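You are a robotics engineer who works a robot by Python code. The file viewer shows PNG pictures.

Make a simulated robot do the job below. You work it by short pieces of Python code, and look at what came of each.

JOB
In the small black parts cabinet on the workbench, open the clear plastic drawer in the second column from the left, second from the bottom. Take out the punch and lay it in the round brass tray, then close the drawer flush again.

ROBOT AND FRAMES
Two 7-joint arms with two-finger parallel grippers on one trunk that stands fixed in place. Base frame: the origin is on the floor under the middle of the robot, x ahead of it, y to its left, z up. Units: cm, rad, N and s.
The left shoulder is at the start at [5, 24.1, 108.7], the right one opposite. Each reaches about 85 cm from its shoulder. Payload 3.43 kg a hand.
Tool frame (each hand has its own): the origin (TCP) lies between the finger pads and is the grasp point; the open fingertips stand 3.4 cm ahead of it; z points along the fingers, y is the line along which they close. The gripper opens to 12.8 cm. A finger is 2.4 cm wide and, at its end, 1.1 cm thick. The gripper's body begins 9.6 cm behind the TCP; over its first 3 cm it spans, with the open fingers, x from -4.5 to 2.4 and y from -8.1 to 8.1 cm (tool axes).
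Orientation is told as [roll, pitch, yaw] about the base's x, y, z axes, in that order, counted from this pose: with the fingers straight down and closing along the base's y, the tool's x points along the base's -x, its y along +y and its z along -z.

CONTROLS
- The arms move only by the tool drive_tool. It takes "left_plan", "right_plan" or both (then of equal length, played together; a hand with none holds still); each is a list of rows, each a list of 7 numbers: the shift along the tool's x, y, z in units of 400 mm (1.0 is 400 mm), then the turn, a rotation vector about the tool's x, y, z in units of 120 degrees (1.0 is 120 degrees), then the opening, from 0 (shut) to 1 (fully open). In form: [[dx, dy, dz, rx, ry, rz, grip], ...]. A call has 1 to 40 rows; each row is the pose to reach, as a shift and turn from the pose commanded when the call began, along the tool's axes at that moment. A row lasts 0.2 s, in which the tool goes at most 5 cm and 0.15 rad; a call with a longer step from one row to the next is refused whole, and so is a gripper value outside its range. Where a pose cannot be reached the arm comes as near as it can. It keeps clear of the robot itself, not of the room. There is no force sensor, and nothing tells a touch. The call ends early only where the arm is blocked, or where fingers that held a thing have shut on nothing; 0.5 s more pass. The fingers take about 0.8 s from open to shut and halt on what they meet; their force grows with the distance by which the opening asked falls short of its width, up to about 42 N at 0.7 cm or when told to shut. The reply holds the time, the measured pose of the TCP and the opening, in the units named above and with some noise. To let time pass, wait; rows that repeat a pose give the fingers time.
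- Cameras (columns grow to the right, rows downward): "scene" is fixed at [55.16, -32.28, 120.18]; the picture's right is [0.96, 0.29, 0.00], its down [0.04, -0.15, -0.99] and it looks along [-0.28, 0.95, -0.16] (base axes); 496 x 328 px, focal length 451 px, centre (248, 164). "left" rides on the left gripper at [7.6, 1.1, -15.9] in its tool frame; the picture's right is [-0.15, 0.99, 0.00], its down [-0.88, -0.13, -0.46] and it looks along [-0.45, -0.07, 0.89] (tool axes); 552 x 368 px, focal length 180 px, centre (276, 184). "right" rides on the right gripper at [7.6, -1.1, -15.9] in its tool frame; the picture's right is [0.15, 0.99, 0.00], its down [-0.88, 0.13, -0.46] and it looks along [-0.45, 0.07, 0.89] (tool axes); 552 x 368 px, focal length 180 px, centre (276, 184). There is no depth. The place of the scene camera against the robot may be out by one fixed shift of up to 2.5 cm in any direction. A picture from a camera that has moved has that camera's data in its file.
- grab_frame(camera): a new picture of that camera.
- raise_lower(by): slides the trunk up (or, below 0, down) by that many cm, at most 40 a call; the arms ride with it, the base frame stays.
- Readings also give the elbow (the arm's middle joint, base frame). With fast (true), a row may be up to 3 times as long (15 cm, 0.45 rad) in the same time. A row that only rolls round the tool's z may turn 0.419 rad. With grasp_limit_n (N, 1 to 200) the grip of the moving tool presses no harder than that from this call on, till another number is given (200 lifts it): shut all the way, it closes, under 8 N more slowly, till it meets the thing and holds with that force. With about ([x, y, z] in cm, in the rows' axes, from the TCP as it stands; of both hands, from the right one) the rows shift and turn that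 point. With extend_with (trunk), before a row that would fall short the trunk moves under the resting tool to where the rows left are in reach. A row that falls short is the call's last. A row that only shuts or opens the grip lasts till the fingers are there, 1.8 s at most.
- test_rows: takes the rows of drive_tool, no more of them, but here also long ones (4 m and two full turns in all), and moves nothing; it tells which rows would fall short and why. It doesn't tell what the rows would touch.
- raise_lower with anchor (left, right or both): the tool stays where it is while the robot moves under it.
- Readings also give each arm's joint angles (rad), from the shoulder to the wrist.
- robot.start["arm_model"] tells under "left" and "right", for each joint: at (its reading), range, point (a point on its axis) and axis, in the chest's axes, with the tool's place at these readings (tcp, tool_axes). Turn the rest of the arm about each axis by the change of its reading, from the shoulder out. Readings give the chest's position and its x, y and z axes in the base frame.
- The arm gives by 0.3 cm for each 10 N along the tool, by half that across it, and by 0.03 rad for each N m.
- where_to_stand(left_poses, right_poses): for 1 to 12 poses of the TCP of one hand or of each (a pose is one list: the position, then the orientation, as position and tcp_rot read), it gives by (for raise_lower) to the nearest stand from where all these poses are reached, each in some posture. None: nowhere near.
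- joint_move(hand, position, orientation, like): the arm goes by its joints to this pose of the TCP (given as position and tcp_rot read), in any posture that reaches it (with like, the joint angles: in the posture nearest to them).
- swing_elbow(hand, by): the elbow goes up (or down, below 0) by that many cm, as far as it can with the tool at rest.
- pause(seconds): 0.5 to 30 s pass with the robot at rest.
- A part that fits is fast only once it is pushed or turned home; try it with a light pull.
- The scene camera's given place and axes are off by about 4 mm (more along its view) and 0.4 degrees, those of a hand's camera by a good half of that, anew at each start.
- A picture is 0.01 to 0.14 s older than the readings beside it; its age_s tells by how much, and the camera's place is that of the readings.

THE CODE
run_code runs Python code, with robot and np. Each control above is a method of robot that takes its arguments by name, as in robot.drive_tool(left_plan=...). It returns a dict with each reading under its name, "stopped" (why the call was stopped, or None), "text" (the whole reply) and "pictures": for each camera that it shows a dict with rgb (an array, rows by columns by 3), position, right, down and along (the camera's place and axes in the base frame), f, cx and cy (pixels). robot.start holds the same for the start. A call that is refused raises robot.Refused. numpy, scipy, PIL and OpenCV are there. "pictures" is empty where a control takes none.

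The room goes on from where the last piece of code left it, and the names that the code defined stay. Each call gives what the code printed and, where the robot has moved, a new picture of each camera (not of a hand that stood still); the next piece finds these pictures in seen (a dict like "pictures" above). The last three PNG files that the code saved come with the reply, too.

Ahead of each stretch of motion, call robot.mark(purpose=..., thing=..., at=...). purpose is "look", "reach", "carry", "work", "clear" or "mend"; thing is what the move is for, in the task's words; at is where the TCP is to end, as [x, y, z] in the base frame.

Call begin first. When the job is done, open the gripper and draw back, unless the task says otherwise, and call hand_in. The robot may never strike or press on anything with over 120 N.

Request:
begin()

```text
The code runs in /workdir/runs/start0.
t: 0.0
left_position: [5.65, 51.99, 116.7]
left_tcp_rot: [0.0, -0.001, -0.001]
left_grip_width: 12.81
left_joint angles: [2.56, 0.031, 1.016, 1.754, 0.504, 1.681, 0.986]
left_elbow: [21.13, 26.76, 135.21]
right_position: [36.69, 6.27, 114.63]
right_tcp_rot: [0.0, 0.0, -0.001]
right_grip_width: 12.82
right_joint angles: [2.093, -0.07, -1.23, 1.182, 1.984, -2.011, 1.436]
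right_elbow: [31.35, -19.85, 124.73]
trunk travel left (down, up): [-25.9, 14.2]
chest position: [0.06, -0.06, 108.82]
chest axes: [[1.0, 0.0, 0.0], [0.0, 1.0, 0.0], [0.0, 0.0, 1.0]]
at 0 s; pictures: scene, right, left
```

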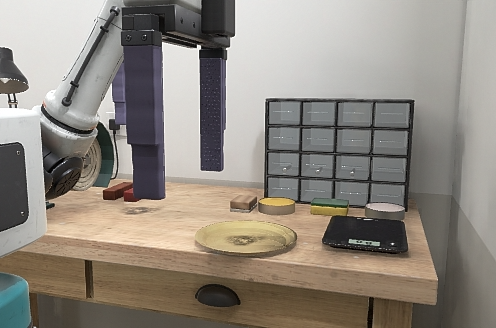

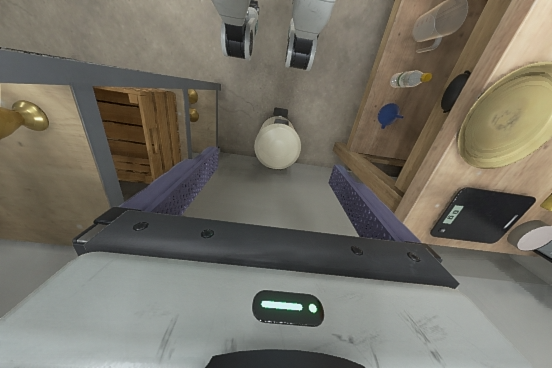

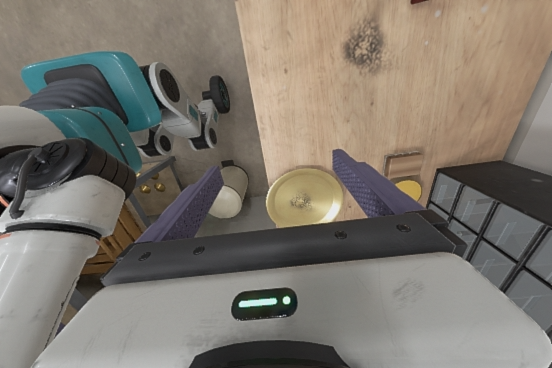

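```python
from PIL import Image
import cv2
S=robot.start
print(S.keys())
for k,p in S['pictures'].items():
    print(k,{a:b for a,b in p.items() if a!='rgb'})
print(S['arm_model'])
def save(p,name,box=None,s=3):
    im=Image.fromarray(np.array(p['rgb']).astype(np.uint8))
    if box: im=im.crop(box)
    im=im.resize((int(im.width*s),int(im.height*s)),Image.BICUBIC); im.save(name)
save(S['pictures']['scene'],'a.png',(180,80,450,280),5)
save(S['pictures']['left'],'b.png',None,2.5)
save(S['pictures']['right'],'c.png',None,2.5)
```

```text
dict_keys(['stopped', 'text', 't', 'left_position', 'left_tcp_rot', 'left_grip_width', 'left_joint angles', 'left_elbow', 'right_position', 'right_tcp_rot', 'right_grip_width', 'right_joint angles', 'right_elbow', 'trunk travel left (down, up)', 'chest position', 'chest axes', 'pictures', 'arm_model'])
scene {'position': array([ 55.16, -32.28, 120.18]), 'right': array([0.9583, 0.2859, 0.    ]), 'down': array([ 0.0446, -0.1495, -0.9878]), 'along': array([-0.2824,  0.9465, -0.156 ]), 'f': 450.6, 'cx': 248.0, 'cy': 164.0, 'age_s': 0.098}
right {'position': array([ 29.03,   5.13, 130.5 ]), 'right': array([-1.467e-01,  9.891e-01,  1.000e-04]), 'down': array([0.8804, 0.1305, 0.456 ]), 'along': array([ 0.451 ,  0.067 , -0.8901]), 'f': 179.5, 'cx': 276.0, 'cy': 184.0, 'age_s': 0.035}
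left {'position': array([ -2.08,  53.11, 132.65]), 'right': array([ 0.147 ,  0.9891, -0.0011]), 'down': array([ 0.8813, -0.1304,  0.4541]), 'along': array([ 0.4491, -0.0678, -0.891 ]), 'f': 179.5, 'cx': 276.0, 'cy': 184.0, 'age_s': 0.036}
{'left': {'at': [2.55987, 0.03211, 1.01561, 1.75493, 0.50527, 1.68023, 0.98663], 'range': [[-1.15192, 2.96706], [-0.40143, 2.56563], [-2.56563, 2.56563], [0.03491, 2.51327], [-2.86234, 2.86234], [-2.00713, 2.00713], [-3.00197, 3.00197]], 'point': [[5.0, 17.68, 0.0], [5.0, 24.12, 0.0], [10.11, 24.41, 7.77], [21.11, 26.81, 26.42], [16.77, 35.14, 29.21], [5.58, 52.06, 31.44], [5.58, 52.06, 25.94]], 'axis': [[0.0, -1.0, 0.0], [-0.8355, 0.0, 0.5495], [-0.5492, -0.0321, -0.8351], [-0.7008, -0.5268, 0.4811], [0.5482, -0.8292, -0.1095], [-0.8342, -0.5515, 0.0], [0.0001, -0.0002, 1.0]], 'slides': [False, False, False, False, False, False, False], 'tcp': [5.58, 52.06, 7.84], 'tool_axes': [[-1.0, -0.0001, 0.0001], [-0.0001, 1.0, 0.0002], [-0.0001, 0.0002, -1.0]]}, 'right': {'at': [2.09352, -0.07069, -1.23098, 1.18176, 1.98426, -2.0101, 1.43728], 'range': [[-1.15192, 2.96706], [-0.40143, 2.56563], [-2.56563, 2.56563], [0.03491, 2.51327], [-2.86234, 2.86234], [-2.00713, 2.00713], [-3.00197, 3.00197]], 'point': [[5.0, -17.67, 0.0], [5.0, -24.11, 0.0], [13.04, -23.46, 4.63], [31.35, -20.05, 15.95], [34.27, -12.02, 20.76], [36.73, 6.28, 29.43], [36.73, 6.28, 23.93]], 'axis': [[0.0, -1.0, 0.0], [0.4992, 0.0, -0.8665], [0.8643, 0.0706, 0.498], [-0.4503, -0.3324, 0.8287], [0.1205, 0.897, 0.4253], [0.9911, -0.1332, 0.0001], [0.0002, 0.0001, -1.0]], 'slides': [False, False, False, False, False, False, False], 'tcp': [36.73, 6.28, 5.83], 'tool_axes': [[-1.0, 0.0001, -0.0002], [0.0001, 1.0, 0.0001], [0.0002, 0.0001, -1.0]]}}
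at 0 s; pictures: a.png, b.png, c.png
```

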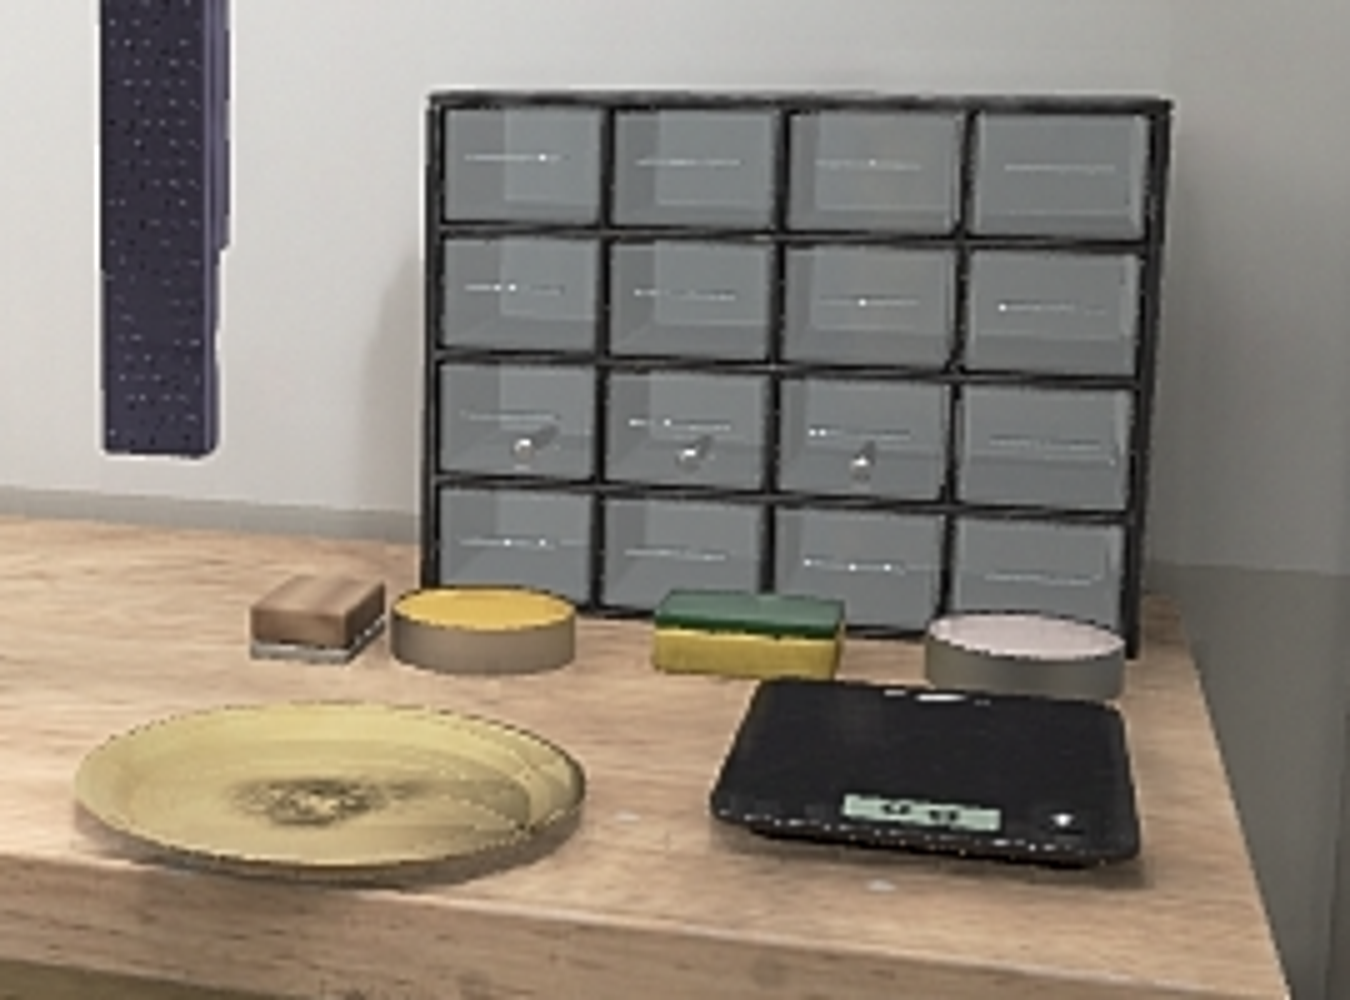

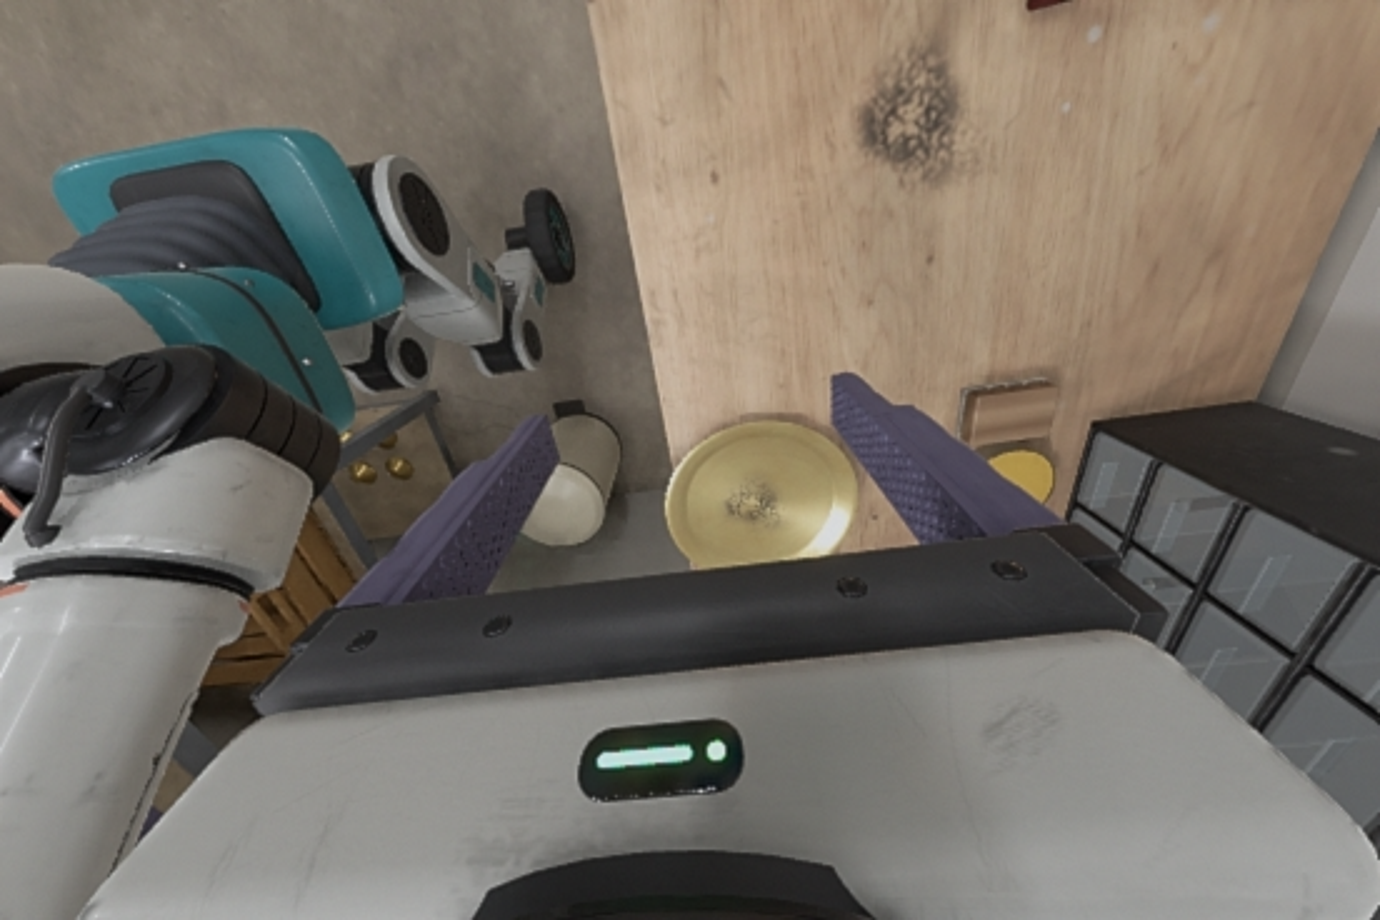

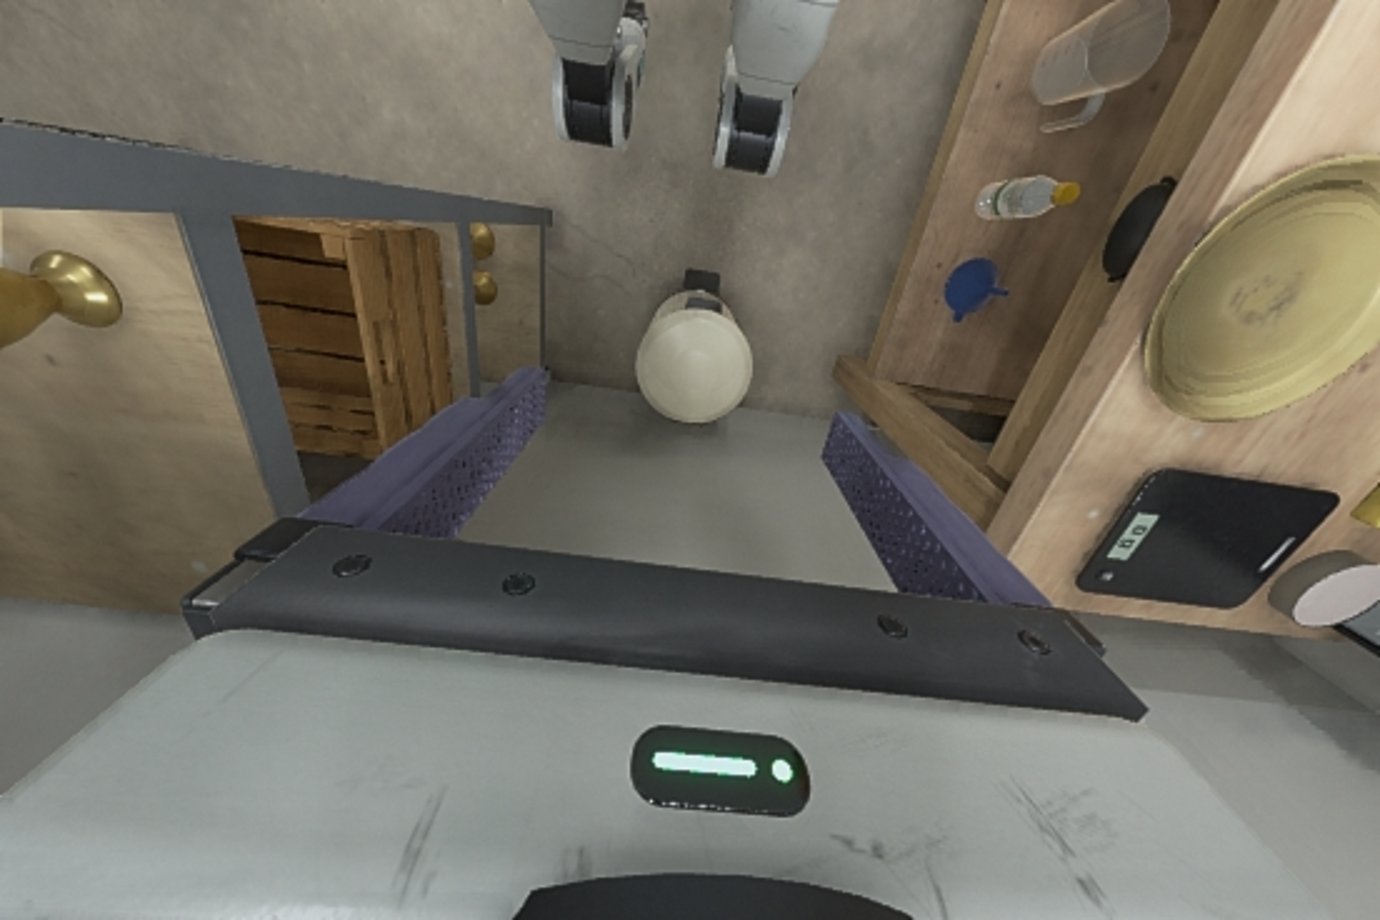

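```python
def ray(p,u,v):
    d=np.array(p['along'])+(u-p['cx'])/p['f']*np.array(p['right'])+(v-p['cy'])/p['f']*np.array(p['down'])
    return np.array(p['position'],float),d/np.linalg.norm(d)
def tri(*obs):
    A=np.zeros((3,3));b=np.zeros(3);rs=[]
    for p,u,v in obs:
        o,d=ray(p,u,v);M=np.eye(3)-np.outer(d,d);A+=M;b+=M@o;rs.append((o,M))
    x=np.linalg.solve(A,b)
    return np.round(x,2),[round(float(np.linalg.norm(M@(x-o))),2) for o,M in rs]
def proj(p,X):
    d=np.array(X,float)-p['position'];z=d@p['along']
    return np.array([p['cx']+p['f']*(d@p['right'])/z,p['cy']+p['f']*(d@p['down'])/z])
def onplane(p,u,v,n,c):
    o,d=ray(p,u,v);n=np.array(n,float);return o+d*(c-n@o)/(n@d)
def avg(cam,n=6):
    ps=[robot.grab_frame(camera=cam)['pictures'][cam] for i in range(n)]
    p=dict(ps[-1]);p['rgb']=np.mean([q['rgb'].astype(float) for q in ps],0)
    for k in ['position','right','down','along']: p[k]=np.mean([q[k] for q in ps],0)
    return p
sc0=avg('scene');l0=avg('left');r0=avg('right')
print('cab TL',tri((sc0,266,99),(l0,436.8,168.8)))
print('tray',tri((sc0,243,240),(l0,752/2.5,502/2.5),(r0,1262/2.5,297/2.5)))
print('tray LR',tri((l0,752/2.5,502/2.5),(r0,1262/2.5,297/2.5)))
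print('stain',tri((sc0,137,210.5),(l0,912/2.5,118/2.5)))
print('scale btn',tri((sc0,180+1063/5,80+820/5),(r0,1106/2.5,576/2.5)))
print('spot',tri((sc0,180+880/5,80+885/5),(r0,1093/2.5,514/2.5)))
print('spot',tri((sc0,180+625/5,80+817/5),(r0,1197/2.5,434/2.5)))
save(sc0,'a.png',(255,135,375,215),11)
save(l0,'b.png',(400,140,552,340),6)
save(sc0,'c.png',None,3)
```

```text
cab TL (array([ 19.15,  77.8 , 112.89]), [9.53, 9.53])
tray (array([27.02, 56.23, 88.62]), [0.7, 0.42, 0.28])
tray LR (array([26.76, 56.1 , 88.42]), [0.07, 0.07])
stain (array([-7.17, 71.64, 88.97]), [0.24, 0.24])
scale btn (array([57.91, 58.94, 90.01]), [0.37, 0.37])
spot (array([51.05, 54.92, 88.01]), [0.37, 0.37])
spot (array([40.14, 59.87, 88.15]), [0.32, 0.32])
at 0 s; pictures: a.png, b.png, c.png
```

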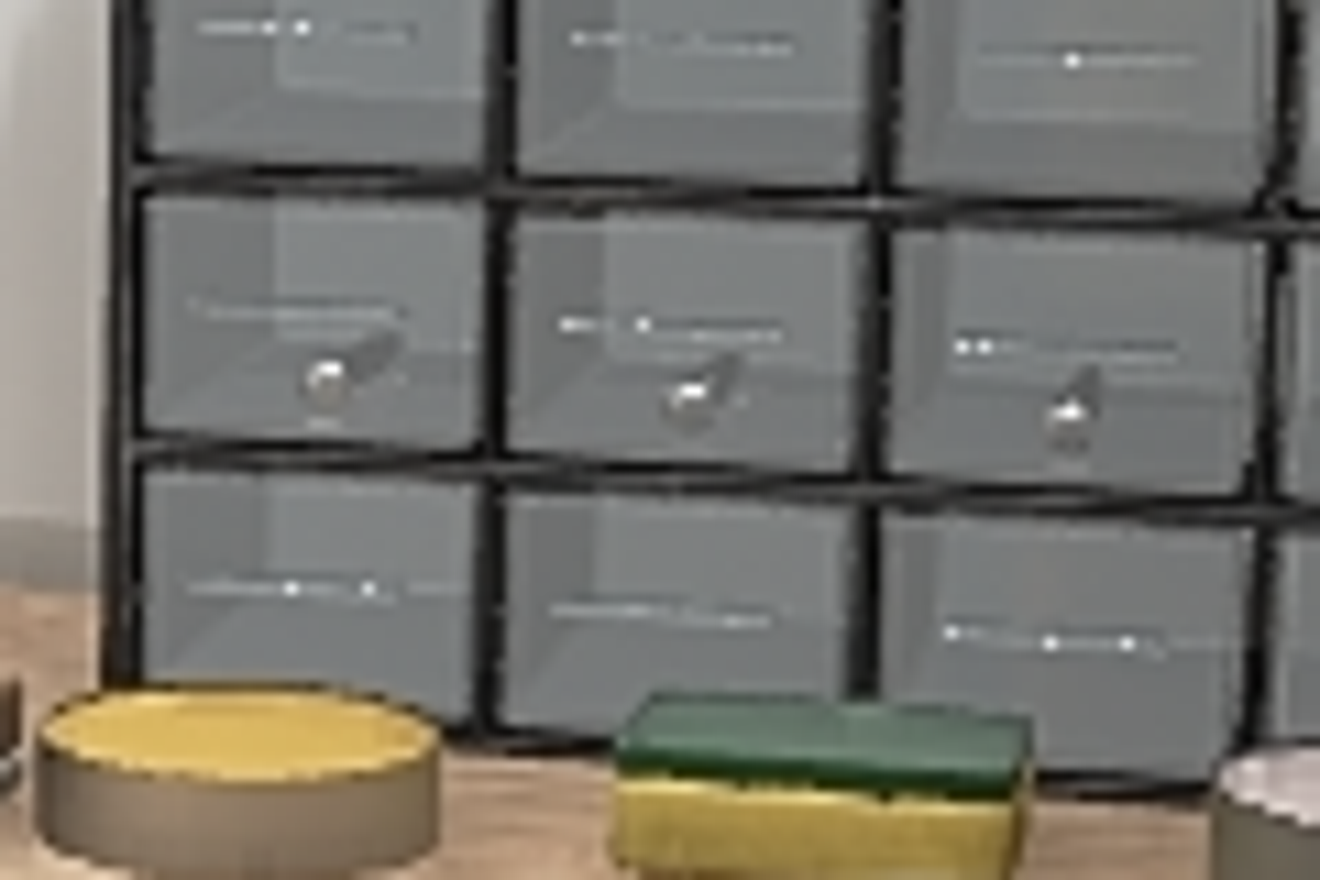

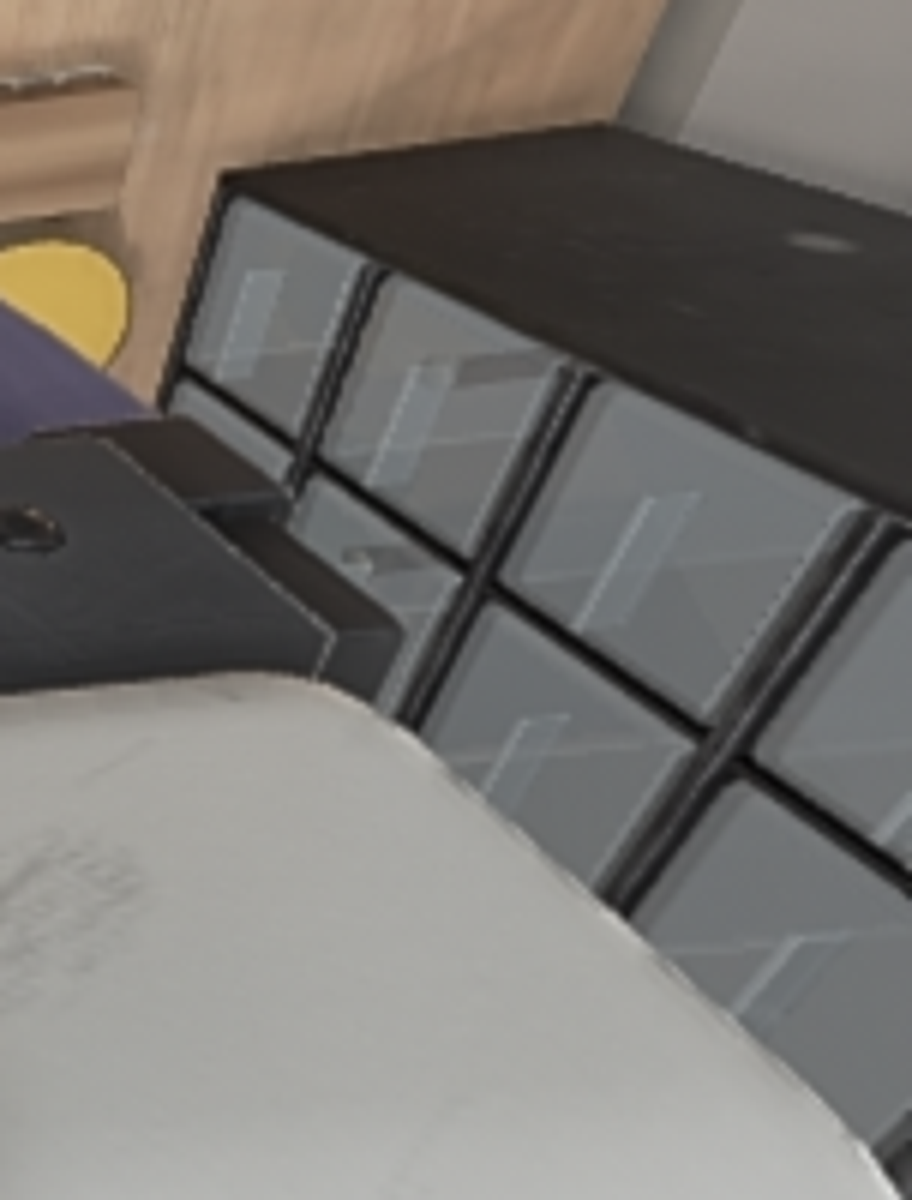

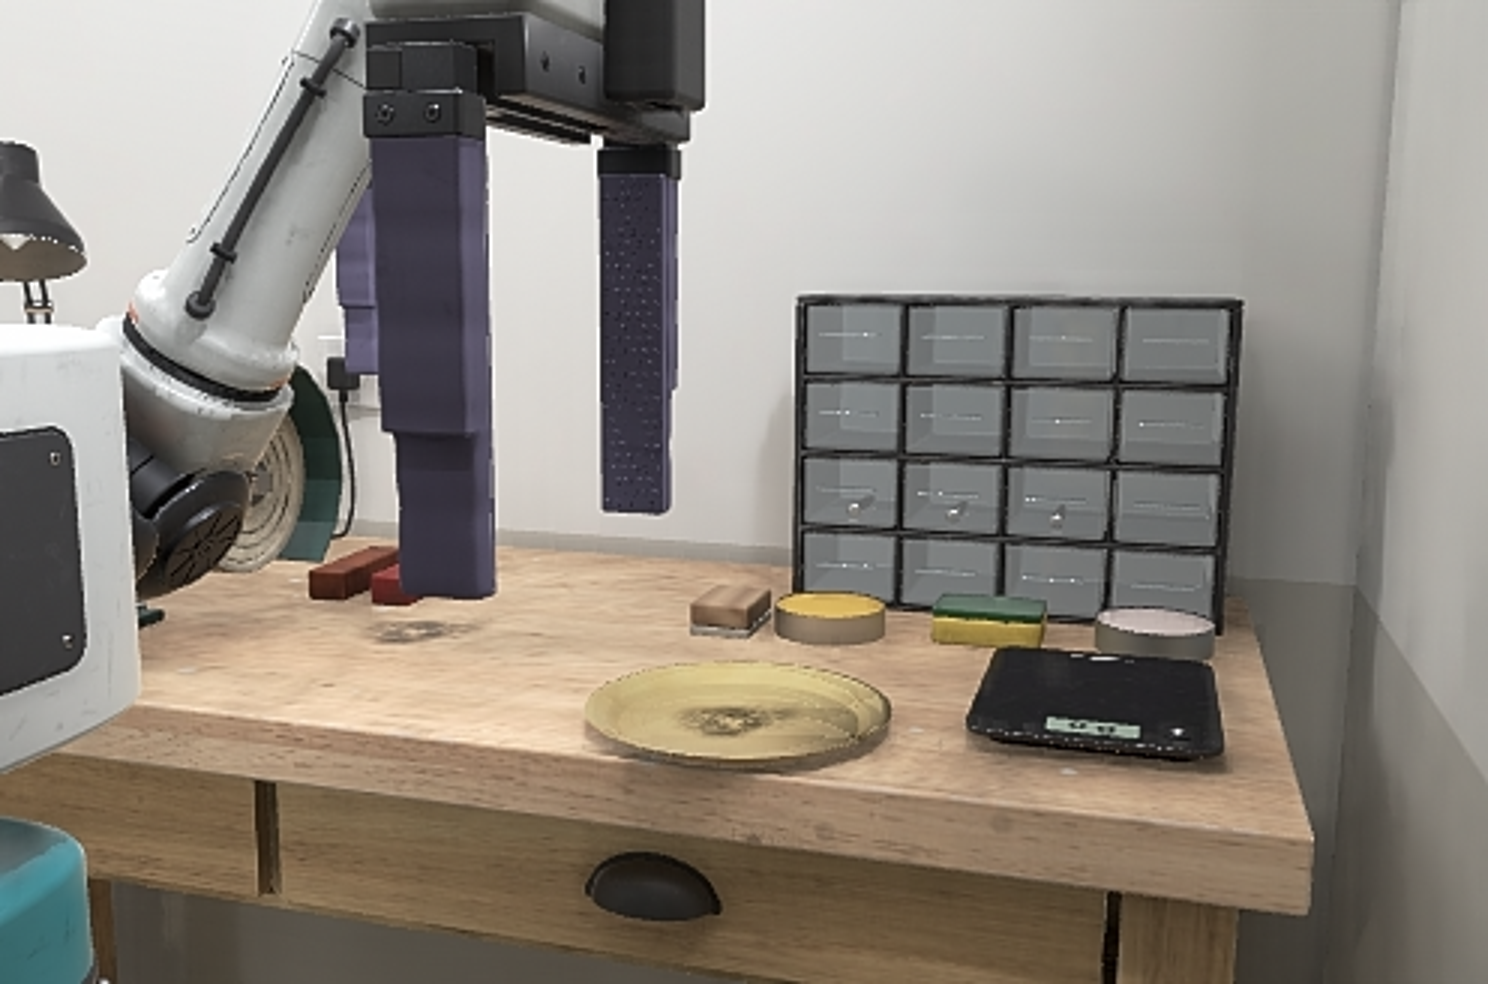

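```python
L=lambda x,y:(l0,400+x/6,140+y/6)
C=lambda x,y:(sc0,255+x/11,135+y/11)
print(tri(L(303,455),C(492,466)))
print(tri(L(482,578),C(497,190)))
print(tri(L(725,748),(sc0,180+605/5,80+237/5)))
print(tri(L(375,265),C(135,447)))
print(tri(L(582,370),C(138,177)))
print('punch',tri(L(358,562),C(688,402)))
print('handle c1r1 left front',tri(L(250,270),C(190,586)))
print('handle c1r2 left front',tri(L(422,366),C(190,306)))
print('handle c1r3 left front',tri(L(655,497),C(200,27)))
print('handle c2r3 left front',tri(L(528,720),C(570,38)))
print('bottom corner',onplane(*L(222,172),[0,0,1],88.2), onplane(*L(610,122),[0,0,1],88.2))
for y in (86,88,90):
    print(y,[np.round(onplane(*C(*q),[0,1,0],y),1) for q in [(492,466),(497,190),(868,490),(876,207),(555,323),(783,335)]])
for q in [(588,0),(668,450)]: print('edge',onplane(l0,q[0]/2.5,q[1]/2.5,[0,0,1],88.2))
for q in [(140,708),(1312,838)]: print('edge',onplane(sc0,q[0]/3,q[1]/3,[0,0,1],88.2))
```

```text
(array([32.73, 93.36, 95.78]), [0.63, 0.63])
(array([ 32.78,  93.61, 103.03]), [0.55, 0.55])
(array([ 32.92,  93.88, 110.14]), [0.45, 0.45])
(array([23.27, 93.14, 95.95]), [0.49, 0.49])
(array([ 23.36,  93.19, 103.19]), [0.43, 0.43])
punch (array([37.54, 95.59, 97.37]), [0.56, 0.56])
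handle c1r1 left front (array([25.09, 91.69, 92.57]), [0.54, 0.54])
handle c1r2 left front (array([ 25.09,  91.75, 100.01]), [0.48, 0.48])
handle c1r3 left front (array([ 25.26,  91.96, 107.21]), [0.53, 0.53])
handle c2r3 left front (array([ 34.94,  91.8 , 107.23]), [0.5, 0.5])
bottom corner [22.06852119 92.77111744 88.2       ] [ 22.08603539 108.79231077  88.2       ]
86 [array([34.4, 86. , 97.7]), array([ 34.4,  86. , 104.5]), array([43.5, 86. , 97.6]), array([ 43.5,  86. , 104.4]), array([ 35.9,  86. , 101.3]), array([ 41.4,  86. , 101.3])]
88 [array([34.1, 88. , 97.3]), array([ 34.1,  88. , 104.2]), array([43.3, 88. , 97.2]), array([ 43.3,  88. , 104.2]), array([ 35.6,  88. , 101. ]), array([ 41.1,  88. , 100.9])]
90 [array([33.7, 90. , 96.9]), array([ 33.7,  90. , 104. ]), array([43.1, 90. , 96.8]), array([ 43.1,  90. , 103.9]), array([ 35.2,  90. , 100.7]), array([ 40.9,  90. , 100.6])]
edge [-18.06438075  47.90043428  88.2       ]
edge [18.75001595 47.51666899 88.2       ]
edge [-16.52176849  48.71697236  88.2       ]
edge [65.4599492  48.16150494 88.2       ]
at 0 s; pictures: none, as the robot has not moved
```

```python
from scipy.spatial.transform import Rotation as Rot, Slerp
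R0=np.diag([-1.,1,-1])
def rpy2R(r): return Rot.from_euler('xyz',r).as_matrix()@R0
def R2rpy(R): return Rot.from_matrix(R@R0.T).as_euler('xyz')
def Rp(p,yaw=0):
    p=np.radians(p)
    return Rot.from_euler('z',yaw,degrees=True).as_matrix()@np.array([[0,np.sin(p),np.cos(p)],[1,0,0],[0,np.cos(p),-np.sin(p)]]).T
cur={'p':np.array(S['left_position'],float),'R':rpy2R([0,0,0]),'g':1.0}
def row(p,R,g,c=None):
    c=c or cur
    d=c['R'].T@(np.array(p)-c['p'])/40
    r=Rot.from_matrix(c['R'].T@R).as_rotvec()/np.radians(120)
    return [*map(float,d),*map(float,r),float(np.clip(g,0,1))]
def seg(p0,Ra,g0,p1,Rb,g1,v=3.5,w=0.12,nmin=2,ease=True):
    p0=np.array(p0,float);p1=np.array(p1,float)
    rv=Rot.from_matrix(Ra.T@Rb).as_rotvec()
    k=1.25 if ease else 1
    n=int(max(nmin,np.ceil(k*np.linalg.norm(p1-p0)/v),np.ceil(k*np.linalg.norm(rv)/w)))
    out=[]
    for i in range(1,n+1):
        t=i/n;s=0.5*t+0.5*(3*t*t-2*t**3) if ease else t
        out.append((p0+s*(p1-p0),Ra@Rot.from_rotvec(s*rv).as_matrix(),g0+s*(g1-g0)))
    return out
def to(p,R=None,g=None,**k):
    return seg(cur['p'],cur['R'],cur['g'],p,cur['R'] if R is None else R,cur['g'] if g is None else g,**k)
def run(poses,**k):
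    global last
    last=robot.drive_tool(left_plan=[row(*q) for q in poses],**k)
    cur.update(p=np.array(poses[-1][0],float),R=poses[-1][1],g=poses[-1][2])
    print('stopped',last['stopped']);print(last['text'])
    print('cmd',np.round(cur['p'],2),np.round(R2rpy(cur['R']),3))
    return last
W=lambda cm:cm/12.8
ps=to([37.4,79,105],Rp(30),W(8),w=0.14)
print(len(ps))
extra=[([37.4,89.2,100.8],Rp(30),.6),([37.4,79.2,100.8],Rp(30),.6),([37.4,80,109],Rp(48),.3),([37.4,87,100],Rp(48),.3),([37.4,84,110],Rp(48),.3),([27,54,100],Rp(48),.3),([27,54,92],Rp(48),.3)]
print(robot.test_rows(left_plan=[row(*q) for q in ps+extra])['text'])
for p in (45,50,55,60):
    print(p,robot.where_to_stand(left_poses=[[37.4,87.5,100,*R2rpy(Rp(p))]])['text'])
for nm,q,z in [('sponge',(620,755),91.3),('sponge',(1020,780),91.3),('sponge',(1030,715),91.3),('spongebase',(615,870),88.2)]:
    print(nm,onplane(*C(*q),[0,0,1],z))
```

```text
17
every row is in reach
45 by: 10.0
50 by: None
55 by: None
60 by: None
sponge [38.07147956 83.47678085 91.3       ]
sponge [47.45161399 83.75039522 91.3       ]
sponge [47.19233982 90.46044645 91.3       ]
spongebase [37.87692442 84.39816712 88.2       ]
at 0 s; pictures: scene
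```

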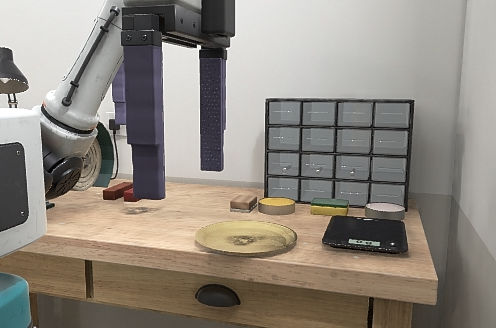

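```python
for p,y in [(45,88),(45,90),(50,88),(50,90),(55,88),(60,88)]:
    ex=[([37.4,80,109],Rp(p),.3),([37.4,y,100],Rp(p),.3)]
    print(p,y,robot.test_rows(left_plan=[row(*q) for q in ps+ex])['text'])
```

```text
45 88 every row is in reach
45 90 every row is in reach
50 88 every row is in reach
50 90 every row is in reach
55 88 every row is in reach
60 88 left hand would fall short: row 19 (row 19: the arm is stretched; short by 3.0 cm and 0.0 rad; no clear posture reaches the last pose from here; it does with the tool turned by [0.524, 0.0, 0.0] rad about the base axes; with extend_with the robot looks for a place from which the rows are in reach)
at 0 s; pictures: scene
```

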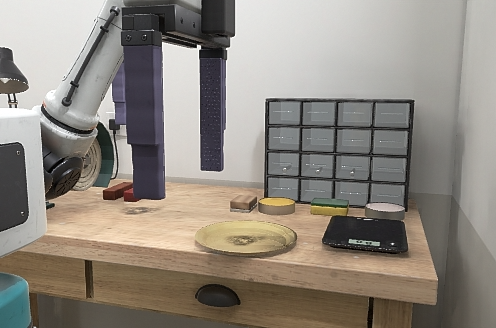

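```python
robot.mark(purpose="reach",thing="handle of the clear drawer, second column, second from the bottom",at=[37.5,81.5,104])
r=run(to([37.5,81.5,104],Rp(30),W(8),w=0.14))
l1=avg('left');sc1=avg('scene')
save(l1,'a.png',None,2.5);save(l1,'b.png',(190,60,370,210),7);save(sc1,'c.png',(180,60,450,260),5)
```

```text
stopped None
t: 4.3
left_position: [37.41, 81.59, 103.9]
left_tcp_rot: [0.0, 1.046, -1.57]
left_grip_width: 7.89
left_joint angles: [1.974, 0.185, 1.778, 1.375, 0.881, 0.351, 0.271]
left_elbow: [32.69, 31.61, 120.1]
right_position: [36.7, 6.27, 114.63]
right_tcp_rot: [0.0, 0.0, -0.001]
right_grip_width: 12.82
right_joint angles: [2.093, -0.07, -1.232, 1.185, 1.984, -2.009, 1.438]
right_elbow: [31.66, -20.19, 124.68]
left joints allow a turn about the tool's z of: [4.712, -2.967]
trunk travel left (down, up): [-25.9, 14.2]
chest position: [-0.15, -0.1, 108.9]
chest axes: [[1.0, 0.0, -0.0001], [0.0, 1.0, 0.0], [0.0001, 0.0, 1.0]]
cmd [ 37.5  81.5 104. ] [-0.     1.047 -1.571]
at 4 s; pictures: scene, left, a.png, b.png, c.png
```

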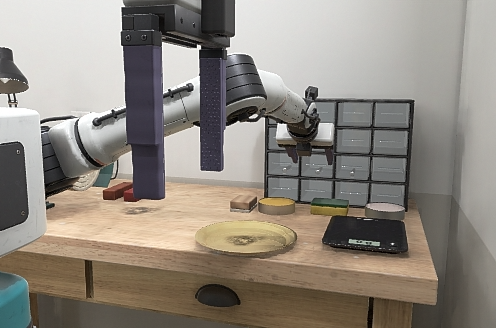

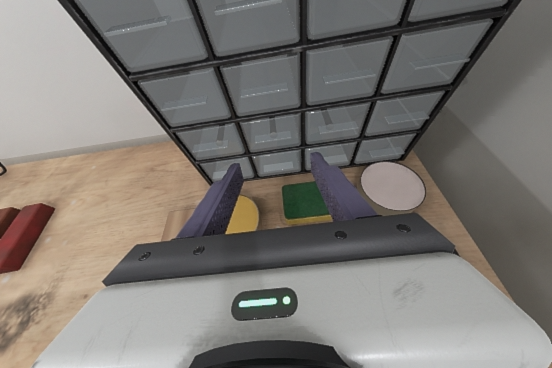

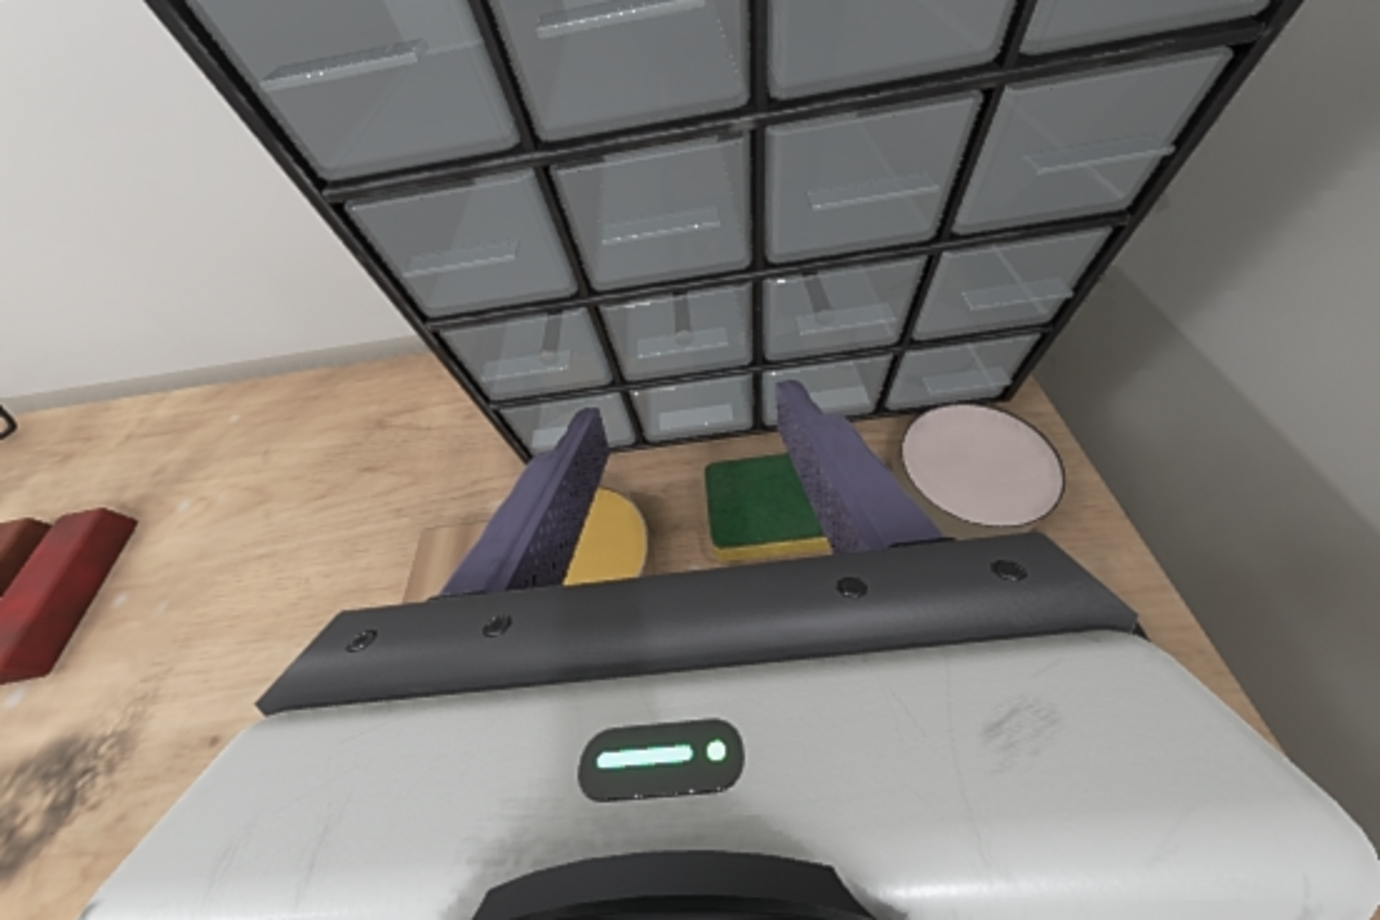

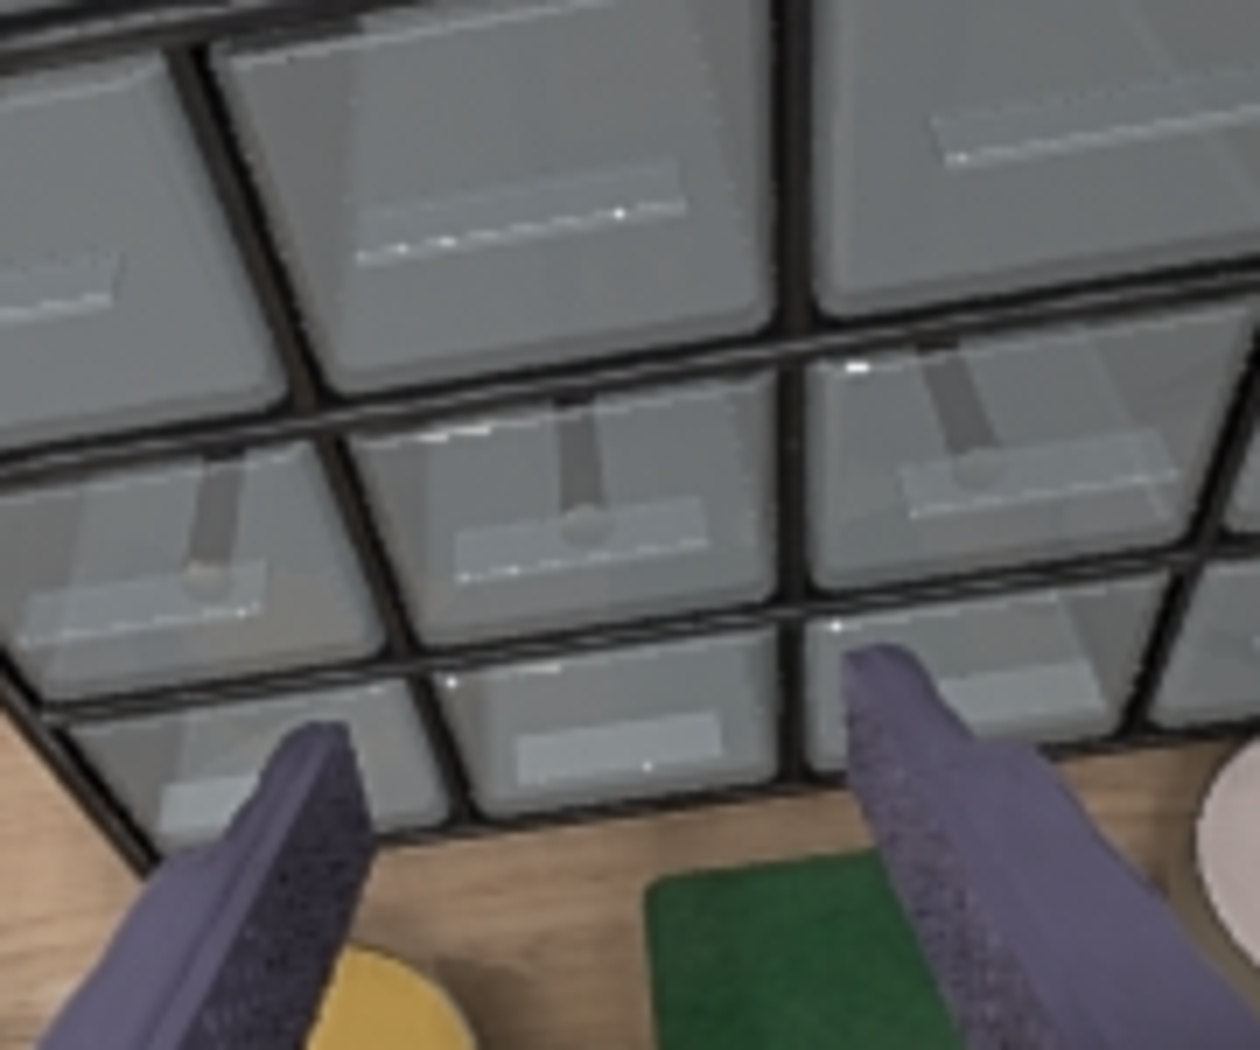

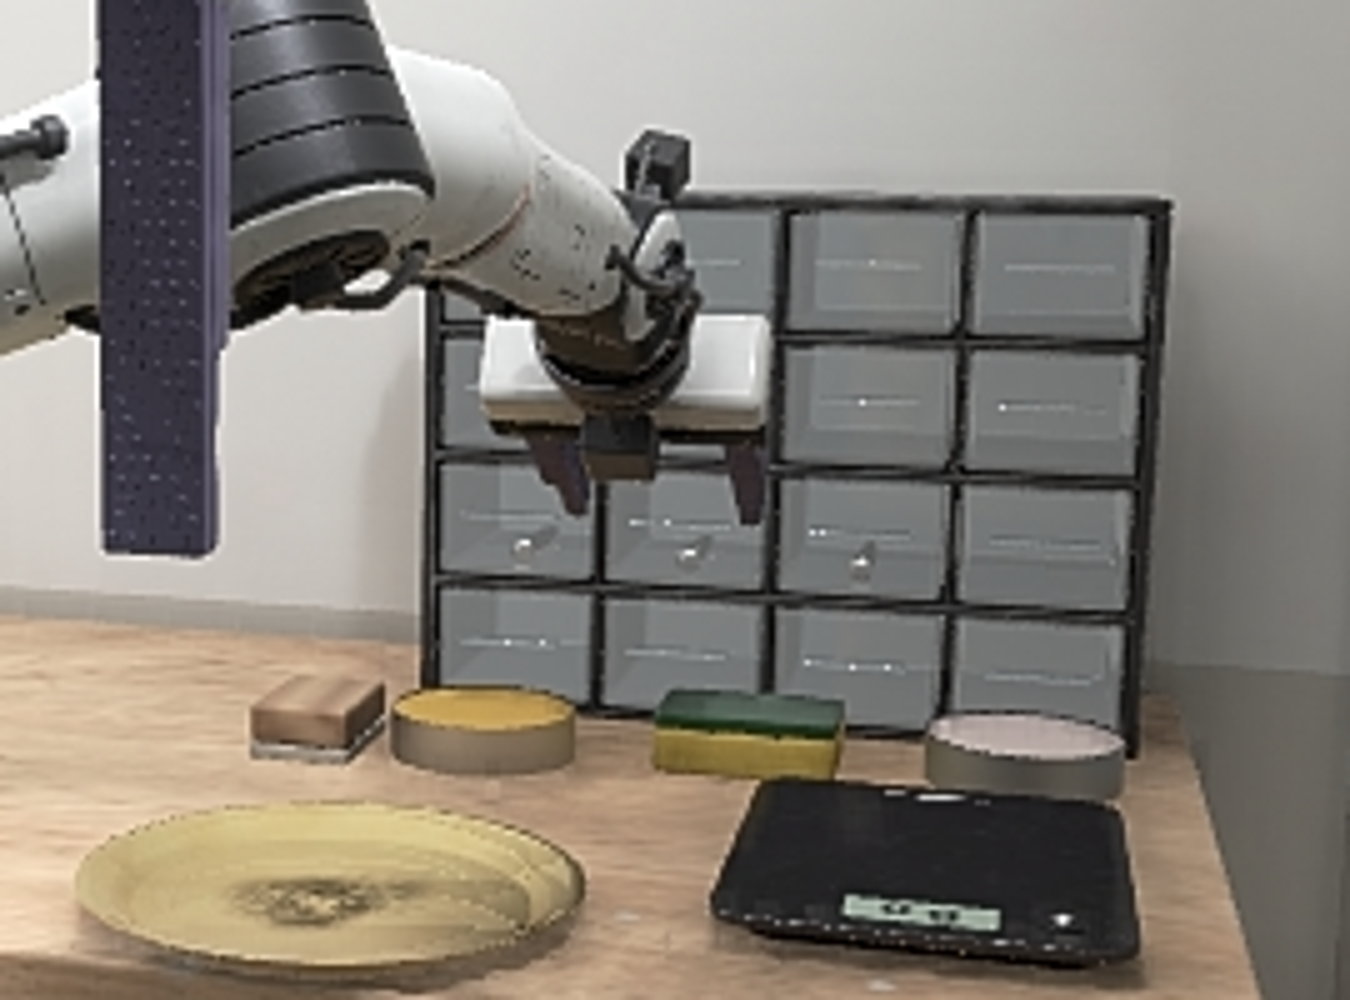

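```python
from scipy.optimize import least_squares
B=lambda x,y:(l1,190+x/7,60+y/7)
A=lambda x,y:(l1,x/2.5,y/2.5)
D=lambda x,y:(sc0,180+x/5,80+y/5)
nodes=[((1,1),B(405,664)),((2,1),B(790,609)),((3,1),B(1192,555)),((1,2),B(315,420)),((2,2),B(793,346)),((1,3),B(180,25)),((3,2),A(937,246)),((2,3),A(759,115)),((3,3),A(1003,76)),
((1,1),C(492,466)),((1,2),C(497,190)),((2,1),C(868,490)),((2,2),C(876,207)),((3,1),C(1262,513)),((3,2),C(1277,225)),((1,3),D(605,235)),((2,3),D(780,240)),((3,3),D(963,243)),
((1,1),L(303,455)),((1,2),L(482,578)),((1,3),L(725,748))]
# (col,row,side,front)
hs=[((2,2,-1,1),B(457,580)),((2,2,1,1),B(708,541)),((2,2,-1,0),B(455,535)),((2,2,1,0),B(703,497)),
((2,3,-1,1),B(357,259)),((2,3,1,1),B(686,205)),((2,3,-1,0),B(358,213)),((2,3,1,0),B(678,160)),
((2,1,-1,1),B(520,785)),((2,1,1,1),B(724,753)),((2,1,-1,0),B(516,740)),((2,1,1,0),B(718,712)),
((3,2,-1,1),B(910,515)),((3,2,1,1),B(1180,473)),((3,2,-1,0),B(900,470)),((3,2,1,0),B(1160,430)),
((2,2,-1,1),C(557,323)),((2,2,1,1),C(783,335)),((2,1,-1,1),C(550,608)),((2,1,1,1),C(772,622)),((2,3,-1,1),C(570,38)),((2,3,1,1),C(793,50)),
((1,1,-1,1),L(250,270)),((1,2,-1,1),L(422,366)),((1,3,-1,1),L(655,497)),((2,3,-1,1),L(528,720)),((1,3,-1,0),L(698,492)),((2,3,-1,0),L(570,716)),((1,1,-1,0),L(284,270))]
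def corr(p,q):
    M=np.array([p['right'],p['down'],p['along']]).T
    M2=M@Rot.from_rotvec(q[3:]).as_matrix()
    o=dict(p);o['position']=p['position']+M@q[:3];o['right'],o['down'],o['along']=M2.T;return o
def cab(x,a,b,c): return x[:3]+Rot.from_euler('z',x[3]).apply([a,b,c])
T1=np.array([37.45,81.55,103.95])
known=[(T1+Rp(30)@[1.2,-3.97,3.4],B(347,722)),(T1+Rp(30)@[1.2,3.97,3.4],B(843,651)),
(T1+Rp(30)@[-1.2,-4.5,3.4],(sc1,180+577/5,60+516/5)),(T1+Rp(30)@[-1.2,4.5,3.4],(sc1,180+750/5,60+525/5)),
(np.array([36.7,6.27+6.41,111.23]),(sc0,633/3,513/3))]
def res(x):
    out=[]
    def e(X,o,s=0.5):
        p=corr(o[0],x[10:16] if o[0]['f']>300 else x[16:22]);out.extend((proj(p,X)-o[1:])/s)
    for (i,j),o in nodes: e(cab(x,(i-1.5)*x[4],0,(j-1)*x[5]),o)
    for (c,r_,s,f),o in hs: e(cab(x,(c-2)*x[4]+s*x[6]/2,x[9]-f*x[7],(r_-2)*x[5]+x[8]),o)
    for X,o in known: e(X,o,1.0)
    out.extend(x[10:13]/1.2);out.extend(x[13:16]/0.007);out.extend(x[16:19]/0.22);out.extend(x[19:22]/0.004)
    return np.array(out)
x0=np.r_[37.4,93.3,95.8,0,9.6,7.2,5.5,1.5,4,0,np.zeros(12)]
f=least_squares(res,x0,loss='soft_l1');X=f.x
sd=np.sqrt(np.diag(np.linalg.inv(f.jac.T@f.jac)))
for n,a,b in zip('x y z yaw px pz hw hd hz hy'.split()+['c']*12,X,sd): print(n,round(a,3),round(b,3))
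print(np.round(f.fun,1))
```

```text
x 37.25 0.076
y 93.59 0.14
z 95.474 0.131
yaw -0.002 0.005
px 9.717 0.054
pz 7.332 0.039
hw 5.494 0.046
hd 1.356 0.051
hz 4.264 0.057
hy -0.49 0.081
c -0.87 0.233
c 0.407 0.195
c 0.108 0.678
c -0.002 0.002
c 0.001 0.003
c -0.005 0.004
c 0.065 0.09
c -0.005 0.092
c 0.003 0.144
c -0.0 0.003
c 0.004 0.002
c 0.0 0.003
[ 1.1 -0.4  1.4 -0.3  1.3 -1.2  0.8  0.1  1.1 -0.1 -3.1 -0.3  1.8 -0.4
  1.3  2.9 -1.5 -0.  -0.1  0.9  0.1  0.4  0.   0.6  0.4  0.3 -0.1  0.6
 -0.3  0.1 -0.3 -0.6 -0.5 -0.8 -0.7  0.   1.3  0.2 -0.3  0.1 -0.2  0.4
 -0.7 -0.1  0.5  0.4 -0.3  0.3 -0.2  0.6 -0.2 -0.3  0.1 -0.3  0.3 -0.1
 -0.1 -0.1 -1.1 -0.8  0.1  0.3 -0.4  0.6 -0.   0.6  0.2 -0.5 -0.6  0.3
 -0.7  0.  -0.7  0.4  1.3  0.2 -0.3  0.   1.3 -0.4 -0.  -0.4  0.3 -0.1
 -0.4 -0.9  0.3  0.6 -1.2 -0.2 -0.6 -0.1 -0.1 -0.1  1.2 -0.2  0.  -0.1
  0.2 -0.7  0.3 -0.1 -0.5  0.1  0.4 -0.   0.1 -0.1 -0.1  0.  -0.7  0.3
  0.1 -0.3  0.2 -0.7  0.3 -0.   0.  -0.1  1.   0.1]
at 4 s; pictures: none, as the robot has not moved
```

```python
robot.mark(purpose="reach",thing="handle of the clear drawer, second column, second from the bottom",at=[37.3,89.15,100.55])
r=run(to([37.3,89.15,100.55],Rp(30),W(7.0),v=2.0))
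l2=avg('left');sc2=avg('scene')
save(l2,'b.png',(220,110,340,200),10);save(sc2,'c.png',(255,115,375,215),10)
```

```text
stopped None
t: 5.9
left_position: [37.24, 89.24, 100.45]
left_tcp_rot: [-0.004, 1.044, -1.578]
left_grip_width: 6.97
left_joint angles: [1.836, 0.459, 1.766, 1.014, 0.89, 0.417, 0.356]
left_elbow: [31.06, 39.49, 115.76]
right_position: [36.69, 6.27, 114.64]
right_tcp_rot: [0.0, 0.0, -0.001]
right_grip_width: 12.82
right_joint angles: [2.091, -0.07, -1.23, 1.185, 1.984, -2.009, 1.438]
right_elbow: [31.66, -20.19, 124.68]
left joints allow a turn about the tool's z of: [4.538, -2.793]
trunk travel left (down, up): [-25.9, 14.2]
chest position: [-0.16, -0.1, 108.9]
chest axes: [[1.0, 0.0, 0.0], [0.0, 1.0, 0.0], [0.0, 0.0, 1.0]]
cmd [ 37.3   89.15 100.55] [ 0.     1.047 -1.571]
at 6 s; pictures: scene, left, b.png, c.png
```

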